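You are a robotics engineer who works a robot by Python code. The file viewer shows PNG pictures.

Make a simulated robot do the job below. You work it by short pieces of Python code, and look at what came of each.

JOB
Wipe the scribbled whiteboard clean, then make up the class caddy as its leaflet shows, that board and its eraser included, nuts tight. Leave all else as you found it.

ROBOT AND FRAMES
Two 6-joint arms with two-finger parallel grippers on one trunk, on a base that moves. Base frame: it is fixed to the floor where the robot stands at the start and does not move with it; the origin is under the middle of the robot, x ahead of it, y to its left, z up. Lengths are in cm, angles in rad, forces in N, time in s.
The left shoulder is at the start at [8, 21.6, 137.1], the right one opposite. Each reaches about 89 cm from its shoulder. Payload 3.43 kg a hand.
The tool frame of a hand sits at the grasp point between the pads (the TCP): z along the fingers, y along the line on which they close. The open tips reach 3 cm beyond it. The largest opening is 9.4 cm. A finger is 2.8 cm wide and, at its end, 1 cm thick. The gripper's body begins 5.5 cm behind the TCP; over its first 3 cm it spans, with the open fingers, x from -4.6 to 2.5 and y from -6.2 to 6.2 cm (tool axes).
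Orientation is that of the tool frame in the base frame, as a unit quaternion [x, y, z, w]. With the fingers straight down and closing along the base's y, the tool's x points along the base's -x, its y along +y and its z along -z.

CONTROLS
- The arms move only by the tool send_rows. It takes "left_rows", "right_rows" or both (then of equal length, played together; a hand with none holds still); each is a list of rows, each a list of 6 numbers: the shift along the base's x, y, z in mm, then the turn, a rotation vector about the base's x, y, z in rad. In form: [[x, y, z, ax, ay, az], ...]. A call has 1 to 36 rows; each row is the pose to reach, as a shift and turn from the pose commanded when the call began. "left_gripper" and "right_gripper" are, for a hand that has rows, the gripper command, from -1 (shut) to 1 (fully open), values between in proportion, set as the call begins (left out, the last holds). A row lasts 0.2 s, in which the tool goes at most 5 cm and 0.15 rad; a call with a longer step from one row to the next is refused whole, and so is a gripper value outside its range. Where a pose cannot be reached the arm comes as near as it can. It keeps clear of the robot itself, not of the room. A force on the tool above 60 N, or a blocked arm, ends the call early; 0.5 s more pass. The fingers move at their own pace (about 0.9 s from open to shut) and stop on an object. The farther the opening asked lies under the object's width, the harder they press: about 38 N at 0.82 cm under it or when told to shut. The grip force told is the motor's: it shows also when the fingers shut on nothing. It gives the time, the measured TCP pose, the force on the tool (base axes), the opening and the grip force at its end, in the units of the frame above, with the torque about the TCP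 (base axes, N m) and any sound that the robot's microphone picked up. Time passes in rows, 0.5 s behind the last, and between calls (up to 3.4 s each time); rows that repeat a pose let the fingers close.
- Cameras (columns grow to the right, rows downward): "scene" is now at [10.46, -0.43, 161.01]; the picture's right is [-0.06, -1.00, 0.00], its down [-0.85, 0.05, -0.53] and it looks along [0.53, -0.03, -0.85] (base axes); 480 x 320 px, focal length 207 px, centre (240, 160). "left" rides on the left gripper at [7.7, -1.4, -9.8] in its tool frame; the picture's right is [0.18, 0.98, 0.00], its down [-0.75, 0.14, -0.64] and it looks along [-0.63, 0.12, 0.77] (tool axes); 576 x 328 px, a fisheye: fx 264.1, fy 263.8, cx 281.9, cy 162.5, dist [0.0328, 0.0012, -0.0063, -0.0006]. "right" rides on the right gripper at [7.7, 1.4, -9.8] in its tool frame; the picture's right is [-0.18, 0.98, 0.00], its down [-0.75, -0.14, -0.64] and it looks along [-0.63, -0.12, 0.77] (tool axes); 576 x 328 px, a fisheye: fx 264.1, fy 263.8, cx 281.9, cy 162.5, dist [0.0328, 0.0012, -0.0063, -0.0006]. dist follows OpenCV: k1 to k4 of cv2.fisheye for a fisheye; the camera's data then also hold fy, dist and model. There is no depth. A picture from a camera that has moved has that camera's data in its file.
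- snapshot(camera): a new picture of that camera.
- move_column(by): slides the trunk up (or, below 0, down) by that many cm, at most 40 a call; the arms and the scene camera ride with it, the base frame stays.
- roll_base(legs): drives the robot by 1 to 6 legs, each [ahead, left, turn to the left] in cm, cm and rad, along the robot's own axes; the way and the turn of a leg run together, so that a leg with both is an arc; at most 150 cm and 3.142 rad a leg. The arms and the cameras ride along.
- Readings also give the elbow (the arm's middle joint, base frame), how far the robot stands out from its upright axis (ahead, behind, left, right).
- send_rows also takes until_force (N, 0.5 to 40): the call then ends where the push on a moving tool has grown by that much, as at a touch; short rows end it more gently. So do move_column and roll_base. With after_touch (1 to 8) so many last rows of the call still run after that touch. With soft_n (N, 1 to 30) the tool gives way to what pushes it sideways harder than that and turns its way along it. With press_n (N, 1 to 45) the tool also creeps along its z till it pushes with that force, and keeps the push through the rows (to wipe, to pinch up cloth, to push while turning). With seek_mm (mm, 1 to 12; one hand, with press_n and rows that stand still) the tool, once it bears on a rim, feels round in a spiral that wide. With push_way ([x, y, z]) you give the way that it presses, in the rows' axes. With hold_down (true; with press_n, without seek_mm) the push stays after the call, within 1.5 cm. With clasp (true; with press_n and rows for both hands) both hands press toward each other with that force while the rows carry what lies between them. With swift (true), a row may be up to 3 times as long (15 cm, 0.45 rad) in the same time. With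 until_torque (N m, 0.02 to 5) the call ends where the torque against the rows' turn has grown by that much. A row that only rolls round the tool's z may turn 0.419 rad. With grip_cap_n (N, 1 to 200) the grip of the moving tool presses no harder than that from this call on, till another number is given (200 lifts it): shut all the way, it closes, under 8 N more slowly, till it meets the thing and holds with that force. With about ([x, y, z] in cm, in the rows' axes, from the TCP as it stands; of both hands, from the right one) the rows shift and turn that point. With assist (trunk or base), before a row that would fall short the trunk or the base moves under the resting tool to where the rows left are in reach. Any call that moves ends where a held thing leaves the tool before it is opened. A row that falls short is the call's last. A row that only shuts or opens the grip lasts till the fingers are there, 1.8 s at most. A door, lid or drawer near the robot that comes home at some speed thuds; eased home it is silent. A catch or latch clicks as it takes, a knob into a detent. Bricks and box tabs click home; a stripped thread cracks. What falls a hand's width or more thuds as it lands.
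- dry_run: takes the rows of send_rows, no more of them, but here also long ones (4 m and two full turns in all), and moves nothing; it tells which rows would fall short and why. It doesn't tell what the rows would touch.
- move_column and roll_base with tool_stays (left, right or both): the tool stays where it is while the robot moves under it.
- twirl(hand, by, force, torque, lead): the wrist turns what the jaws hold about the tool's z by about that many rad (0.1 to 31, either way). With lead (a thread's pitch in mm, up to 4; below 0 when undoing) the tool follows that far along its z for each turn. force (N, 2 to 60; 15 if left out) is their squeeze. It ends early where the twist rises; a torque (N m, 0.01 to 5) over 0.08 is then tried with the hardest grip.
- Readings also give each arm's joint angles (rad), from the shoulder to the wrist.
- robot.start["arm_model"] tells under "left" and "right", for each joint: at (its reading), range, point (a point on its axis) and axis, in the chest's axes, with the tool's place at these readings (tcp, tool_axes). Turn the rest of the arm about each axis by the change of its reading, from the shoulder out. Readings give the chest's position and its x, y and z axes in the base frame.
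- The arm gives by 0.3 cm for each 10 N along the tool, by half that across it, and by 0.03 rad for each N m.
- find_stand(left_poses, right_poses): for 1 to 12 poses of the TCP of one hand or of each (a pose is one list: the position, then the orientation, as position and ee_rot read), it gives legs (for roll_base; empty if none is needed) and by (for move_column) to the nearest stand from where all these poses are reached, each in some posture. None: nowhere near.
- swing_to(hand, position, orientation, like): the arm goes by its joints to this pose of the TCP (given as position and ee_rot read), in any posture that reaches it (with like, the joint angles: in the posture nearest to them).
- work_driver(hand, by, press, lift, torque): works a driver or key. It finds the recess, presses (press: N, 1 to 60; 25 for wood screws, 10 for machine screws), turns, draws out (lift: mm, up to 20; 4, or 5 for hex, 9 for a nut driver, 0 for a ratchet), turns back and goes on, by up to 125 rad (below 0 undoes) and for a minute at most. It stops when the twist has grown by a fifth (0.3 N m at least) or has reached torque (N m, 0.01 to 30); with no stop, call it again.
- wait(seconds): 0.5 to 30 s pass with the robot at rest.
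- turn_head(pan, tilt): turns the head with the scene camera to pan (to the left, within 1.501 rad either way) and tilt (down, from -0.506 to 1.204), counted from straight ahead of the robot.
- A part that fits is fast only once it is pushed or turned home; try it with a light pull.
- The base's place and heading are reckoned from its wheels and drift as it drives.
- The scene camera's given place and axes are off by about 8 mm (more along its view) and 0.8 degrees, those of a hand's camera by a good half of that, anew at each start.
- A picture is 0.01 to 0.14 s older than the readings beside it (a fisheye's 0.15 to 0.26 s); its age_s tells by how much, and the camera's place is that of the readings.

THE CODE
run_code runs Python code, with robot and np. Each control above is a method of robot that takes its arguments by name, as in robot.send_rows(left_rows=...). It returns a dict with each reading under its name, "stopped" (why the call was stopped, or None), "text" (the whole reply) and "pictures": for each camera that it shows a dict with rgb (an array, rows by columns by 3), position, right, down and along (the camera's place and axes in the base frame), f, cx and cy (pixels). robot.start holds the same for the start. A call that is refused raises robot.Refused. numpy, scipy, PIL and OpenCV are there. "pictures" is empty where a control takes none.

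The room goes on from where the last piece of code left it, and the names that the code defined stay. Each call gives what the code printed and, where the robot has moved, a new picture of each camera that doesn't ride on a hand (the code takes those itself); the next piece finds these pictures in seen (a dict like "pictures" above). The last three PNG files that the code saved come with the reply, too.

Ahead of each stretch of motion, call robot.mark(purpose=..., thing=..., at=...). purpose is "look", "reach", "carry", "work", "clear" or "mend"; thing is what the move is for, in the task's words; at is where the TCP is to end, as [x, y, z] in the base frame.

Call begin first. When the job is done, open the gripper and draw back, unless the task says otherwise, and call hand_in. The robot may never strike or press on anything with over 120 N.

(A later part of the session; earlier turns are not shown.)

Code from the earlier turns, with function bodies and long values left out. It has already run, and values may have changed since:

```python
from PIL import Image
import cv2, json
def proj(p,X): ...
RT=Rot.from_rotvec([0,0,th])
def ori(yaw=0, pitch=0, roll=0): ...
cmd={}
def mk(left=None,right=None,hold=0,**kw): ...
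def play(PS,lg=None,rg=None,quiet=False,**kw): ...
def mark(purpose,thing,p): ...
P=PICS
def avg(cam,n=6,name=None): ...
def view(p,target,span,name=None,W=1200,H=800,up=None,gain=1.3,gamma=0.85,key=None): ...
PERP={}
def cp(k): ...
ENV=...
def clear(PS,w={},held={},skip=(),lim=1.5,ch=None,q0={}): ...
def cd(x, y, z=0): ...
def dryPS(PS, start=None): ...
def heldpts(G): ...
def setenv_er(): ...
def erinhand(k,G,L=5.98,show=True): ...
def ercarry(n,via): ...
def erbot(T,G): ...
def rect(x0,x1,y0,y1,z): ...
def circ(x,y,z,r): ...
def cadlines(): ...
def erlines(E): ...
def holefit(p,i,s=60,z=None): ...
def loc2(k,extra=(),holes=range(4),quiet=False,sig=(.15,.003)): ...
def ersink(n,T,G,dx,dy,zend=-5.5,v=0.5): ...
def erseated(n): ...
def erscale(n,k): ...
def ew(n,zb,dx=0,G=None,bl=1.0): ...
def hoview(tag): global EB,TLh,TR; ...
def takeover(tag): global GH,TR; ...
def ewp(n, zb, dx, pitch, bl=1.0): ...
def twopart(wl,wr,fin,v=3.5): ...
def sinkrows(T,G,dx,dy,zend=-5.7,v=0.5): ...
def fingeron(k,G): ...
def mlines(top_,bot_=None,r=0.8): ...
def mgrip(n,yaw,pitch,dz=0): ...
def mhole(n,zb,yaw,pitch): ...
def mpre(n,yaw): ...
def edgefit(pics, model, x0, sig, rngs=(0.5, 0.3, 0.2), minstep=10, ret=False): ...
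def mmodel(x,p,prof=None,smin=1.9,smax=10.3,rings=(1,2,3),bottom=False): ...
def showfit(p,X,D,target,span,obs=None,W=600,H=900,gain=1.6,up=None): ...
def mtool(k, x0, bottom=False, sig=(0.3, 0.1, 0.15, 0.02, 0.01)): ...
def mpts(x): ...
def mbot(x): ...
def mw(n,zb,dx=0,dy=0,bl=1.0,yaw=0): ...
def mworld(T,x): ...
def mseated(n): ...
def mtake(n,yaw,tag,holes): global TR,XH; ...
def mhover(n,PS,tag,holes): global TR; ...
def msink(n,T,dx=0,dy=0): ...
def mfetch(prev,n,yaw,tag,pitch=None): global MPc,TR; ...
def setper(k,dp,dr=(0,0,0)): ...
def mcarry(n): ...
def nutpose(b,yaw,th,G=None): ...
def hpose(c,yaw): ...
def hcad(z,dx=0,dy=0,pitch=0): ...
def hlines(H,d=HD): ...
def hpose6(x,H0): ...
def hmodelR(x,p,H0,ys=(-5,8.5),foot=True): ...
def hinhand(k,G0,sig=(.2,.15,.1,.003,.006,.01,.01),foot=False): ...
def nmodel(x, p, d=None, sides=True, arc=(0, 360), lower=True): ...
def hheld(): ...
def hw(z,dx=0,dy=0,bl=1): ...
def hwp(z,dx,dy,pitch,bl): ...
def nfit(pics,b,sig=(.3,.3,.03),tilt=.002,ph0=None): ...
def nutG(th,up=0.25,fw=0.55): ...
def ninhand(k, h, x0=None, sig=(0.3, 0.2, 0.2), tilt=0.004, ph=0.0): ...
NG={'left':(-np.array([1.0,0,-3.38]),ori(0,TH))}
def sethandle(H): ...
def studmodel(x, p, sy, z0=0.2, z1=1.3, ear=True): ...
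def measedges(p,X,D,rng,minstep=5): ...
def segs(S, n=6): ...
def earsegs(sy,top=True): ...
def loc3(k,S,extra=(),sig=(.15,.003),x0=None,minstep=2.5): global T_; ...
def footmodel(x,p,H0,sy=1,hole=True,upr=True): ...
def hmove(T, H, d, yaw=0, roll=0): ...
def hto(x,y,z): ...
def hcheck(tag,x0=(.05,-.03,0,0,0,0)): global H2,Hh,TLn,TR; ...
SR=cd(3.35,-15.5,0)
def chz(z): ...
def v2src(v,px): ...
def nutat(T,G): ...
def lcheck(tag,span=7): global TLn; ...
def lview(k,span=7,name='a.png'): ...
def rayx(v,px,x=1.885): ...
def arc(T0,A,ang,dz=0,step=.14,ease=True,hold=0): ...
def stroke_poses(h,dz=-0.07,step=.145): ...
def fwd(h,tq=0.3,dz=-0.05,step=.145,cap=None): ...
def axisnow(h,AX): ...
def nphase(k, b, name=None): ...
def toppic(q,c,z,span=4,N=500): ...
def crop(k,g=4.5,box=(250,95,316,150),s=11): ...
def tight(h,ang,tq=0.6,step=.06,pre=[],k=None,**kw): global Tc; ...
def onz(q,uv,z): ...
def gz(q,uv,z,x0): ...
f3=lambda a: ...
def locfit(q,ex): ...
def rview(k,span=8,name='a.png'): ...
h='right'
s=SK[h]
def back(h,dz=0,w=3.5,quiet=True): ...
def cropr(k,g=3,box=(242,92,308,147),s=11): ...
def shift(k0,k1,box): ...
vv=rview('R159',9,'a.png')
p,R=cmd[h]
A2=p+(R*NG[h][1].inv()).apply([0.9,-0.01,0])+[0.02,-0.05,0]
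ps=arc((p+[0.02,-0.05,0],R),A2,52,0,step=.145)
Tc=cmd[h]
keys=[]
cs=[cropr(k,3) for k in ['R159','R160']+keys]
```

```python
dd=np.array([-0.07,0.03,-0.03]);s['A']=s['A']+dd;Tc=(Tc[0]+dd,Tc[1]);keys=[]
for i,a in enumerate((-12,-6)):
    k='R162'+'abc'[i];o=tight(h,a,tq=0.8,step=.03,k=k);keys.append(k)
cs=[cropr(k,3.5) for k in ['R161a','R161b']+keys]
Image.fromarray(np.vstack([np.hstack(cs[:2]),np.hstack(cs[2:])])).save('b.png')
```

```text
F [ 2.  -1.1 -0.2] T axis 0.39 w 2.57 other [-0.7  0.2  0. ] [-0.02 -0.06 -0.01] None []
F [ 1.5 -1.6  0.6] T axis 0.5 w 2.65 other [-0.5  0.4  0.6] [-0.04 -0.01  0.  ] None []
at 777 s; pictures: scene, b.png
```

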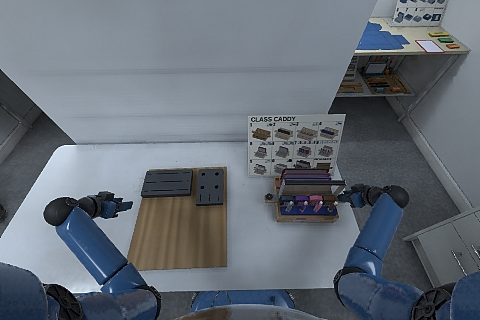

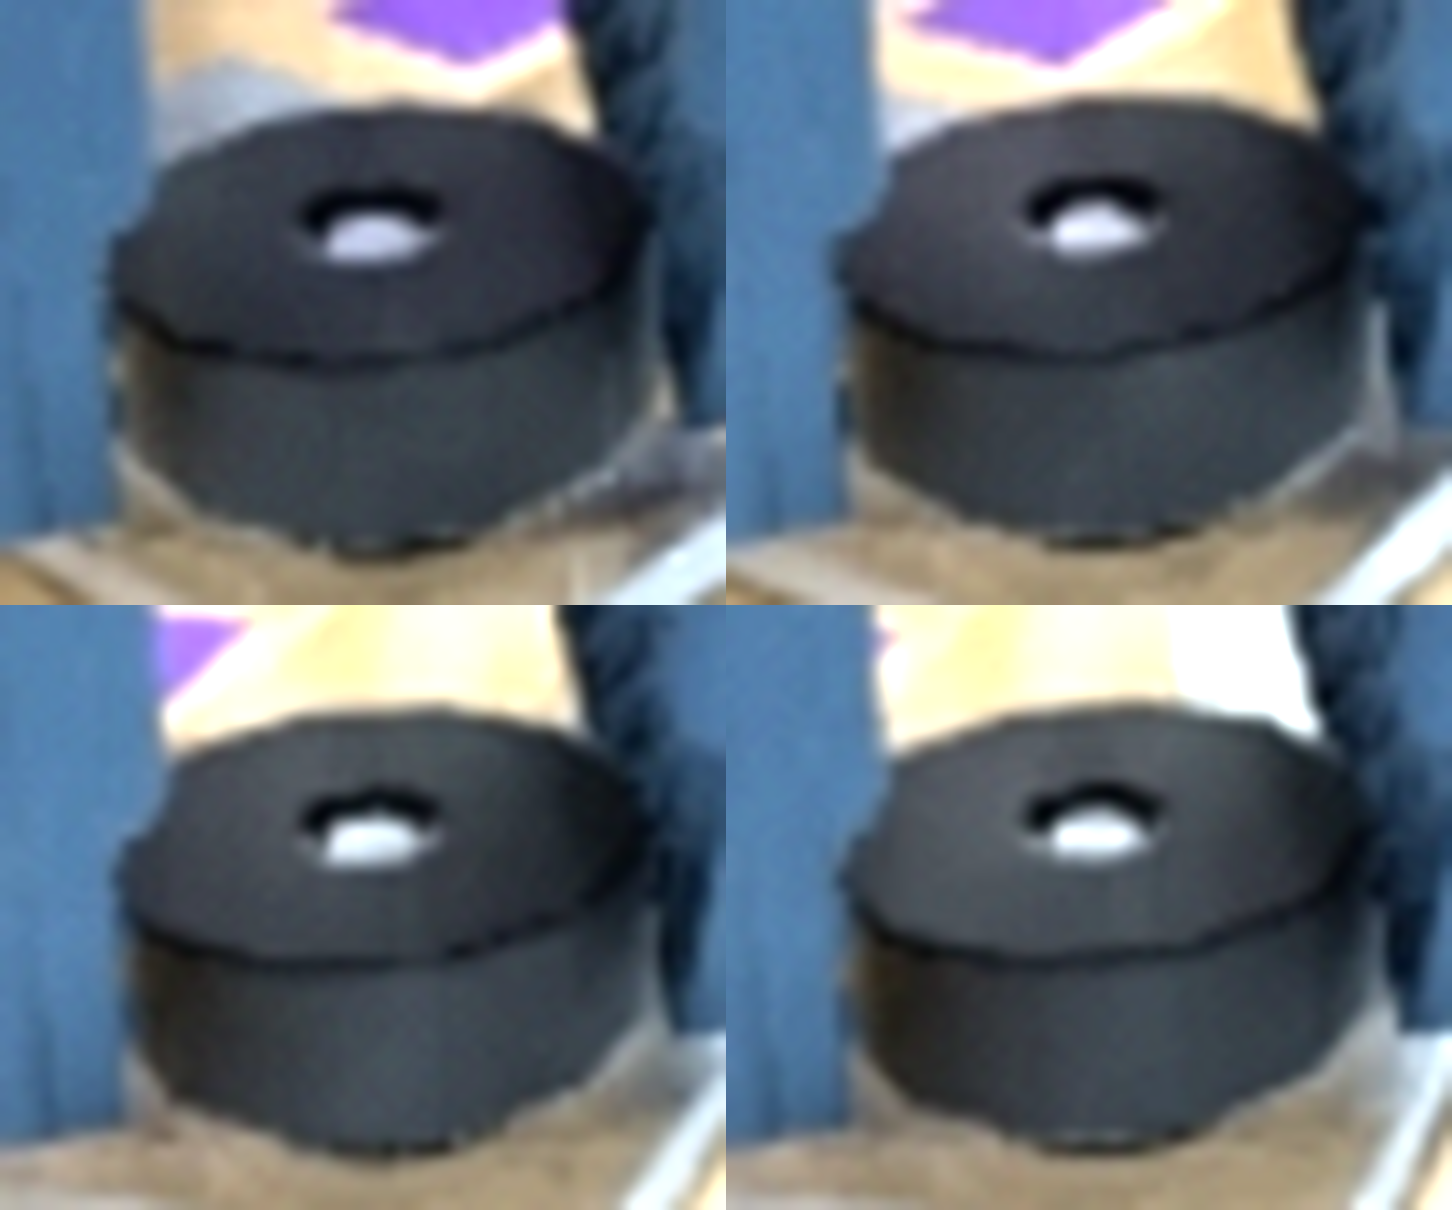

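```python
ENV['nut2']=(SR+[0,0,1.15],np.array([1.3,1.3,.8]),np.eye(3))
p,R=cmd['right'];w1=(p-R.apply([0,0,6.])+[0,-1,0],R)
PS1=mk(None,[w1],v=2.5);PS1={'right':[cmd['right']]+PS1['right']}
clear(PS1,w={'right':3.5},lim=1.2);ok=dryPS(PS1)
fin=(np.array([57.,-80,97.]),ori(42,30))
c0=cmd['right'];cmd['right']=w1;PS2=mk([cmd['left']],[fin],v=3.5);clear(PS2,w={'right':9.4,'left':9.4},lim=3);cmd['right']=c0
ok=ok and dryPS({'right':PS1['right']+PS2['right']})
if ok:
    mark('clear','nut 2',fin[0]);o=play(PS1,rg=3.5,quiet=True)
    if not o['stopped']: o=play(PS2,lg=9.42,rg=9.42)
    avg('right',16,'R163');avg('scene',16,'S163');avg('left',8,'L163')
    PERP['R163']=np.zeros(6);PERP['S163']=np.zeros(6)
    view(cp('R163'),cd(3,0,3),48,'a',W=1500,H=1000,gain=1.6,up=np.array([0,0,1.]))
    view(cp('S163'),cd(8,0,3),62,'b',W=1400,H=1200,gain=1.6)
```

```text
6 rows; near: {('right', 'fing', 'caddy'): (0.91, 0), ('right', 'fing', 'earR'): (-0.77, 0), ('right', 'fing', 'HupR'): (0.76, 0), ('right', 'fing', 'HfR'): (0.31, 0), ('right', 'fing', 'nut2'): (-0.01, 0)} | IK trouble: [] | q end {'right': [0.76, 0.15, 0.0, 1.68, 0.49, -1.64, -1.16]}
dry: every row is in reach
6 rows; near: {} | IK trouble: [('right', 4, 0.0, -0.02, 5), ('right', 5, 0.0, -0.05, 5)] | q end {'left': [0.82, 0.02, 0.0, 1.93, 0.48, -1.71, -1.03], 'right': [1.02, 0.21, 0.0, 1.8, 0.59, -2.06, -1.51]}
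dry: right hand would fall short: row 11, 12 (row 11: joint 5 at its end (1 is at the shoulder); short by 0.5 cm and 0.017 rad; the last pose is in reach with the trunk moved by 5.0 cm; with assist the robot looks for a place from which the rows are in reach)
at 777 s; pictures: scene
```

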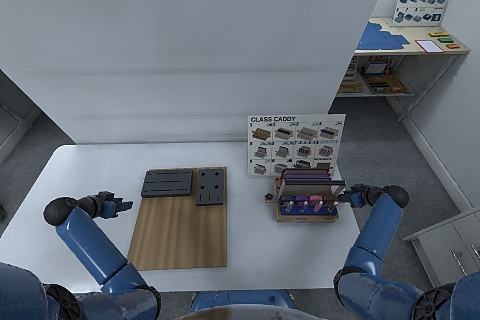

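```python
fin=(np.array([57.,-80,95.]),ori(42,38))
c0=cmd['right'];cmd['right']=w1;PS2=mk([cmd['left']],[fin],v=3.5);clear(PS2,w={'right':9.4,'left':9.4},lim=3);cmd['right']=c0
ok=dryPS({'right':PS1['right']+PS2['right']})
if ok:
    mark('clear','nut 2',fin[0]);o=play(PS1,rg=3.5,quiet=True)
    if not o['stopped']: o=play(PS2,lg=9.42,rg=9.42)
    avg('right',16,'R163');avg('scene',16,'S163');avg('left',8,'L163')
    PERP['R163']=np.zeros(6);PERP['S163']=np.zeros(6)
    view(cp('R163'),cd(3,0,3),48,'a',W=1500,H=1000,gain=1.6,up=np.array([0,0,1.]))
    view(cp('S163'),cd(8,0,3),62,'b',W=1400,H=1200,gain=1.6)
```

```text
6 rows; near: {} | IK trouble: [('right', 5, 0.0, 0.01, 5)] | q end {'left': [0.82, 0.02, 0.0, 1.93, 0.48, -1.71, -1.03], 'right': [1.07, 0.2, 0.0, 1.7, 0.71, -1.99, -1.56]}
dry: every row is in reach
left p [63.97 13.95 93.65] z [ 0.466 -0.175 -0.867] y [0.353 0.936 0.001] F [ 0.4 -0.1  0.7] Tq [-0.02 -0.01 -0.02] w 9.37 gf 0.0 q [ 0.82  0.02  0.    1.94  0.48 -1.71 -1.03]
right p [ 56.77 -80.24  95.14] z [ 0.457  0.414 -0.787] y [-0.67   0.742  0.001] F [0.7 0.3 0.7] Tq [-0.02  0.04  0.01] w 9.42 gf 0.0 q [ 1.08  0.21  0.    1.7   0.71 -2.   -1.57]
t 781.2 stopped None chest [ 21.  -29.1 139. ] ["left joints allow a turn about the tool's z of: [1.92, -4.014]", "right joints allow a turn about the tool's z of: [4.538, -1.396]"]
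at 781 s; pictures: scene, a.png, b.png
```

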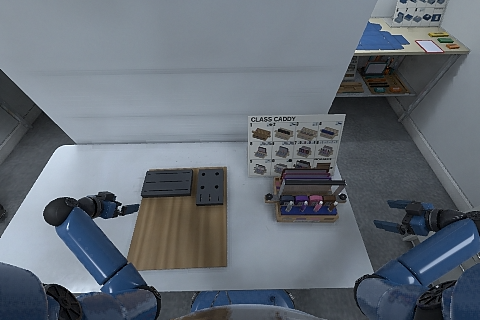

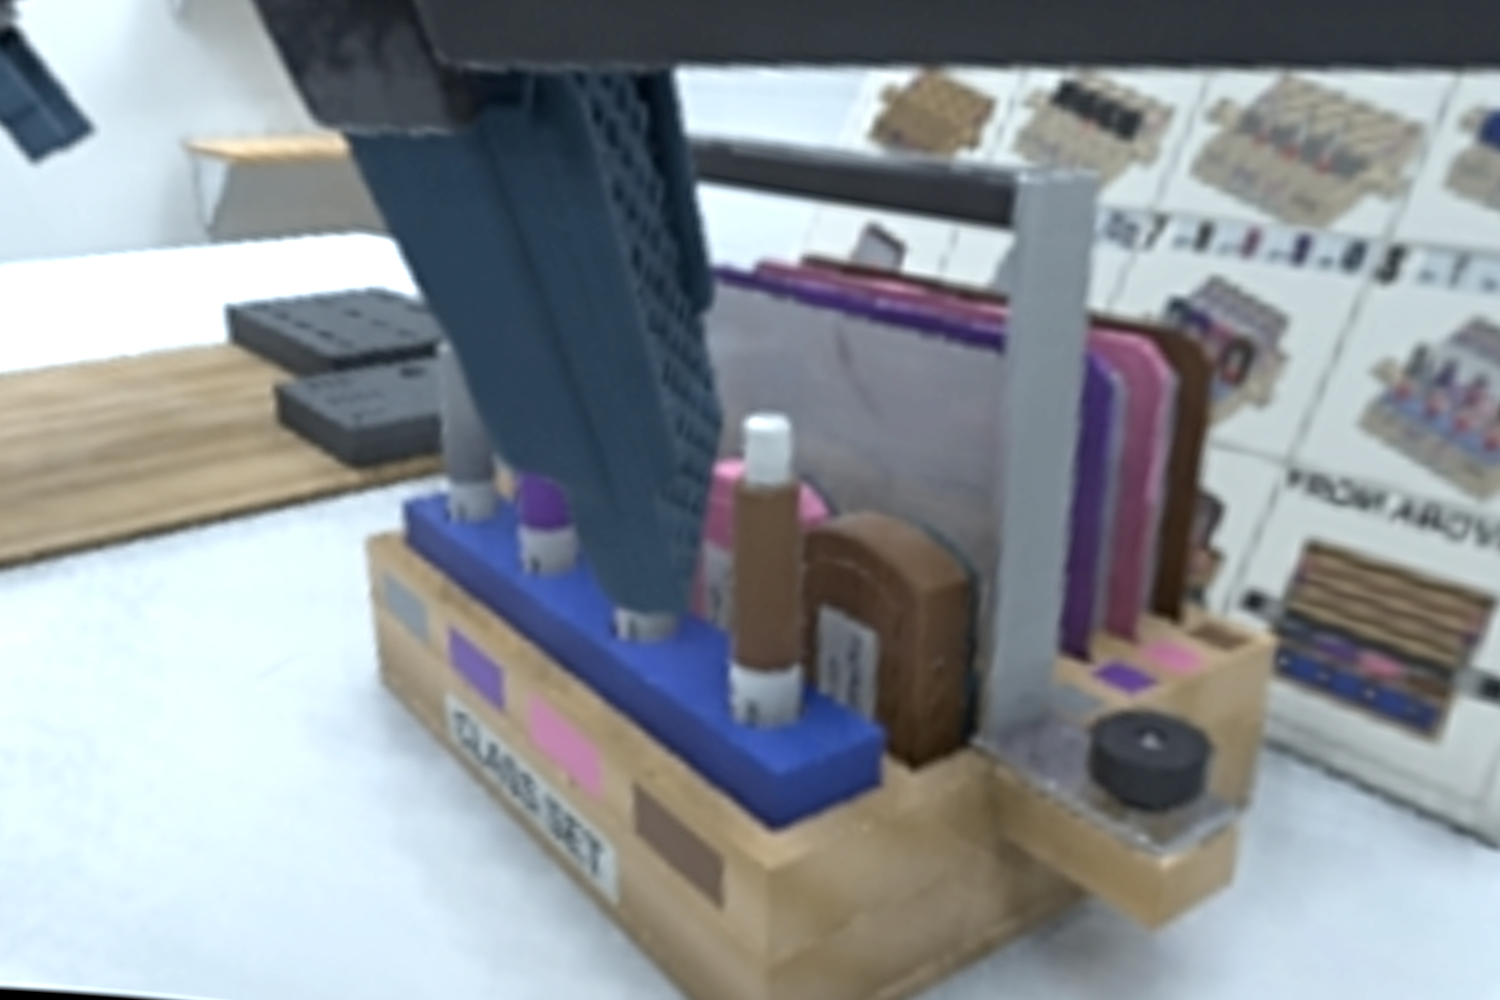

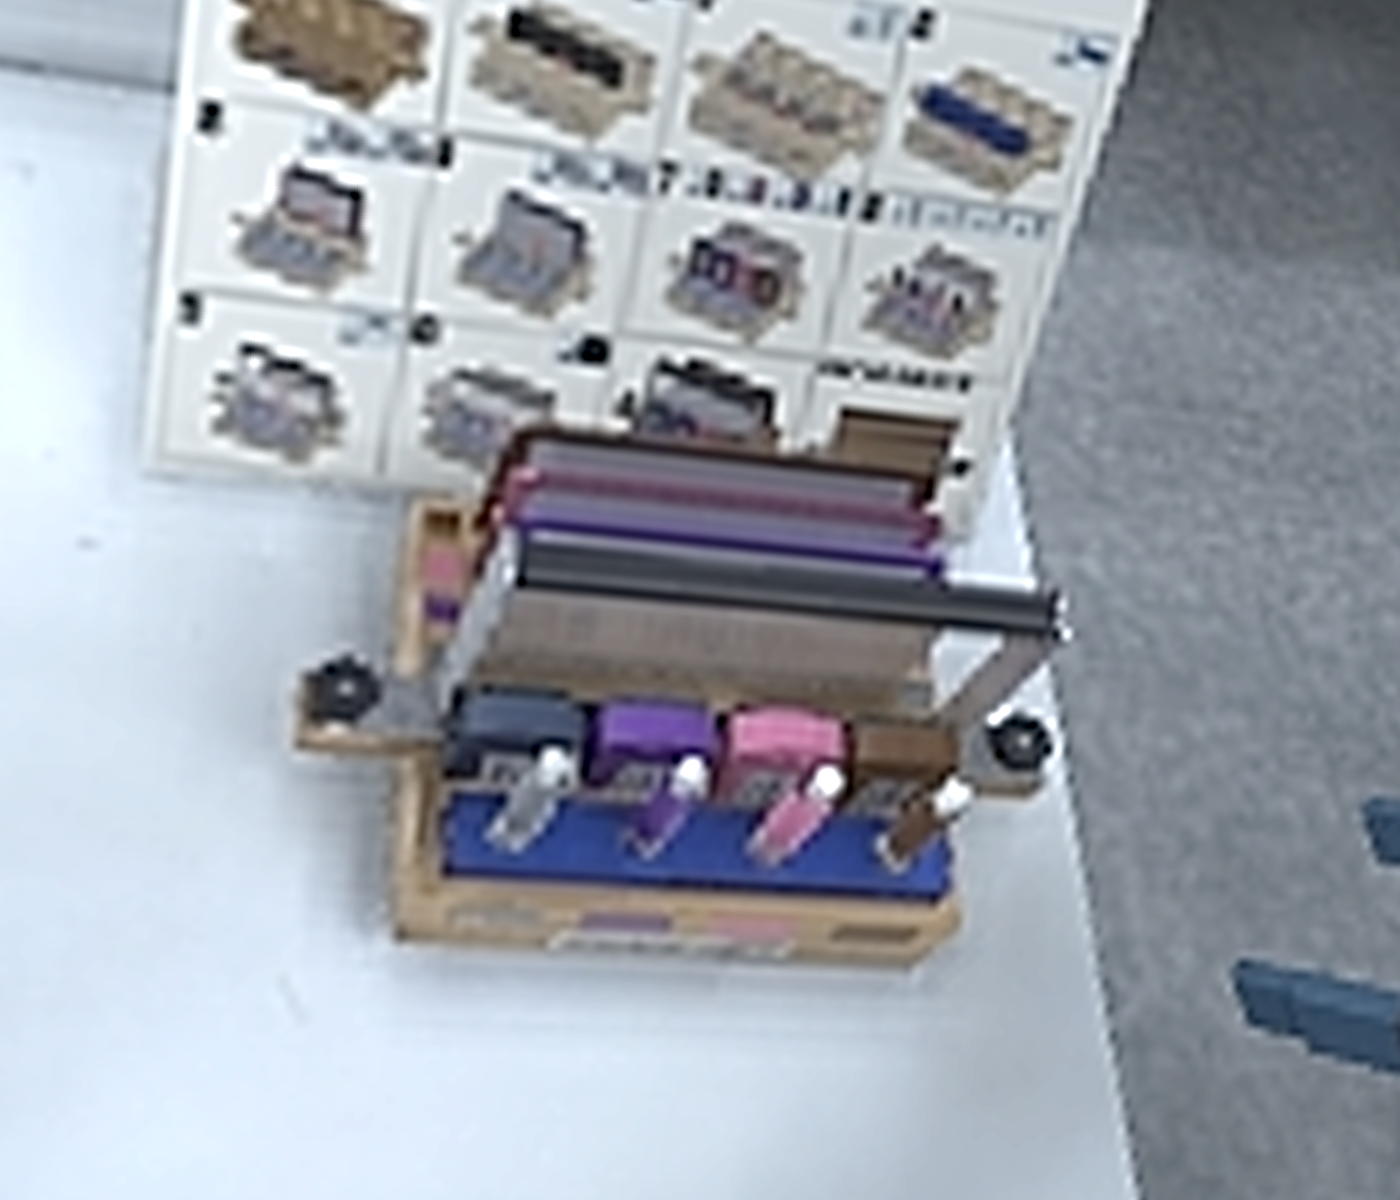

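```python
q=cp('R163')
xs,ys=np.meshgrid(np.linspace(10.5,-10.5,1050),np.linspace(9.5,-1,525));X=np.array([cd(6.0,a,b) for a,b in zip(xs.ravel()[::1],ys.ravel()[::1])]) if False else cd(6.0,0,0)+xs.ravel()[:,None]*(cd(0,1)-cd(0,0))+ys.ravel()[:,None]*np.array([0,0,1.])
uv=proj(q,X).reshape(525,1050,2).astype(np.float32);im=cv2.remap(q['rgb'],uv[...,0],uv[...,1],cv2.INTER_CUBIC)
Image.fromarray(np.clip(im*2.0,0,255).astype(np.uint8)).save('a.png')
Image.fromarray(np.clip(P['S163']['rgb']*1.3,0,255).astype(np.uint8)).resize((1440,960),Image.BICUBIC).save('b.png')
Image.fromarray(np.hstack([np.clip(P[k]['rgb']*1.3,0,255).astype(np.uint8) for k in ('S0','S3')])).resize((1920,640),Image.BICUBIC).save('c.png')
```

```text
at 781 s; pictures: a.png, b.png, c.png
```

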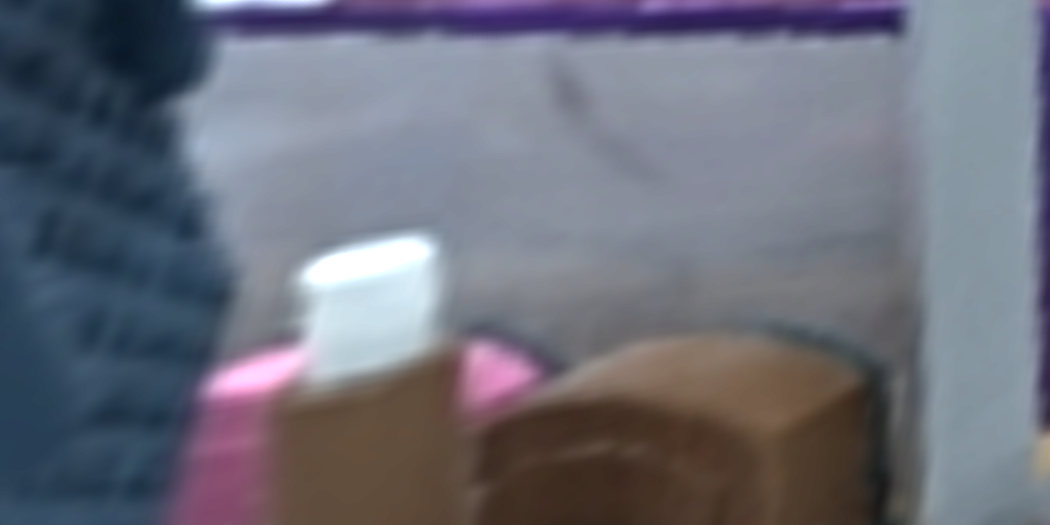

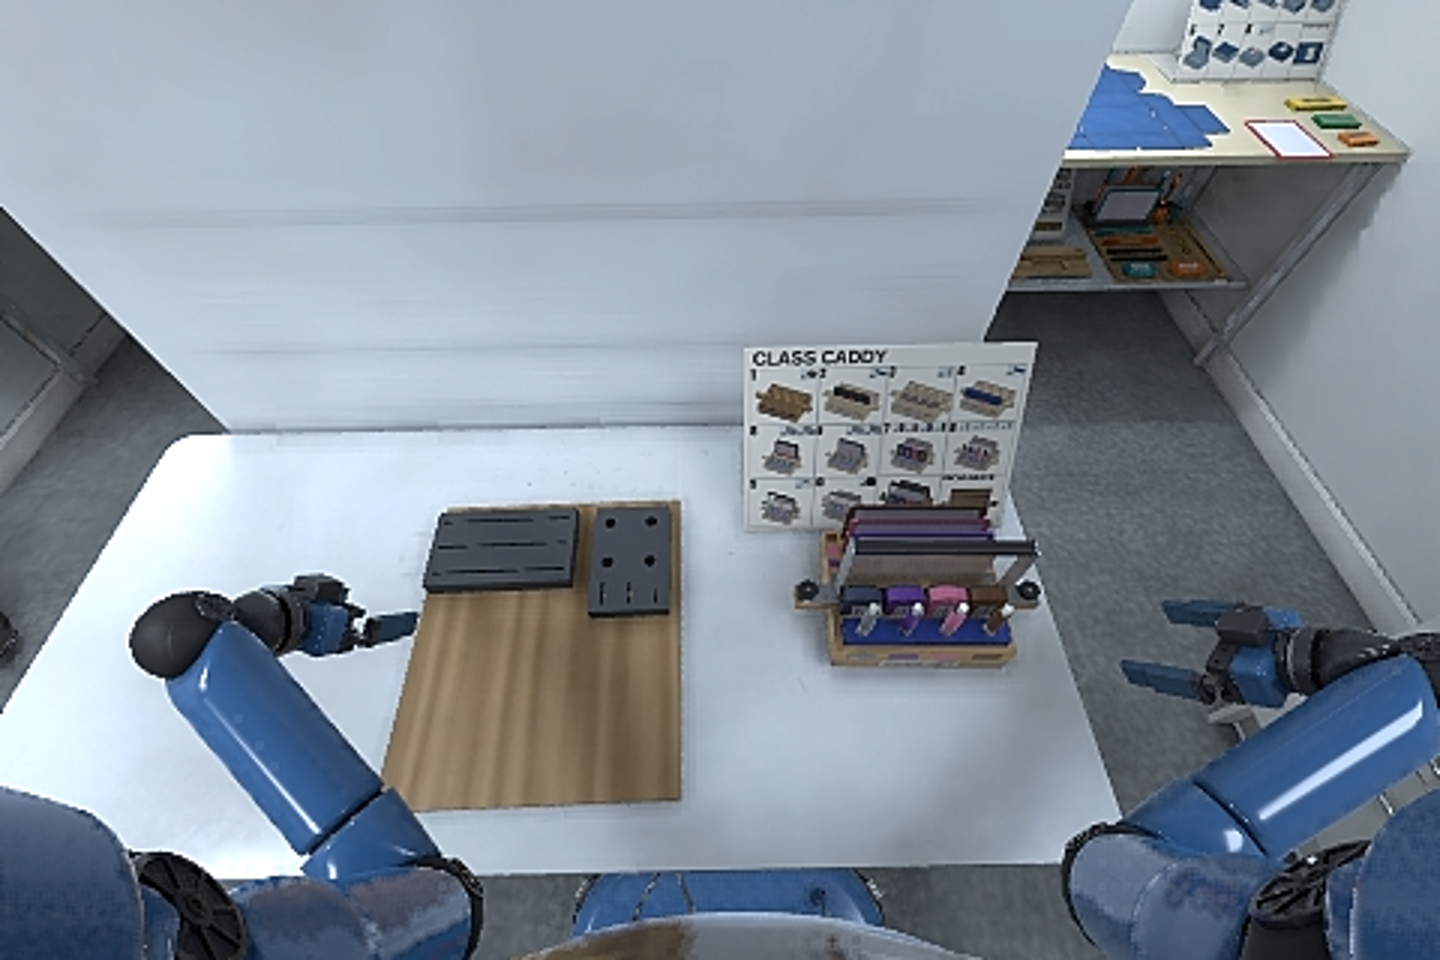

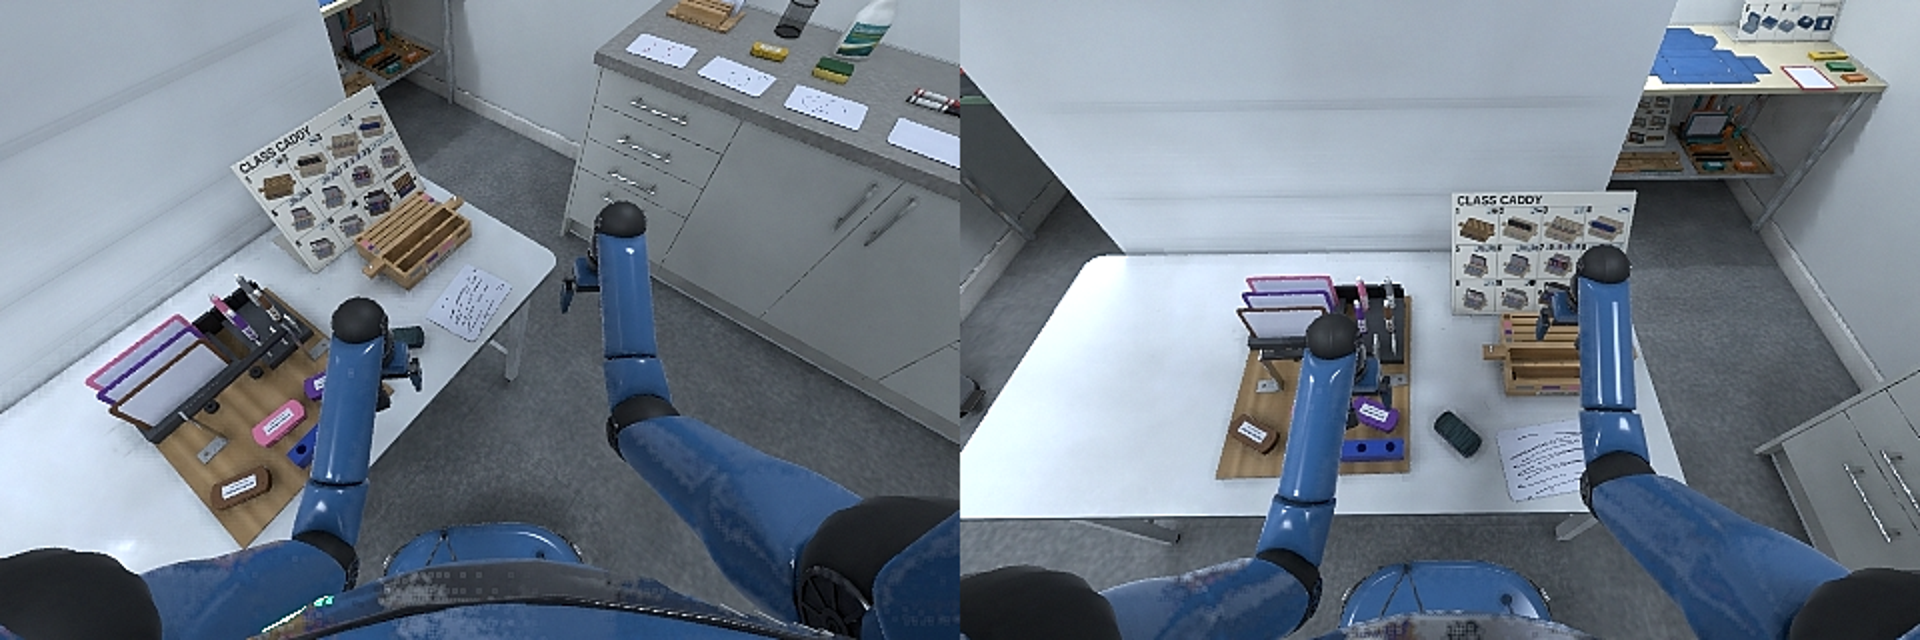

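Request:
hand_in()

```text
Handed in.
```

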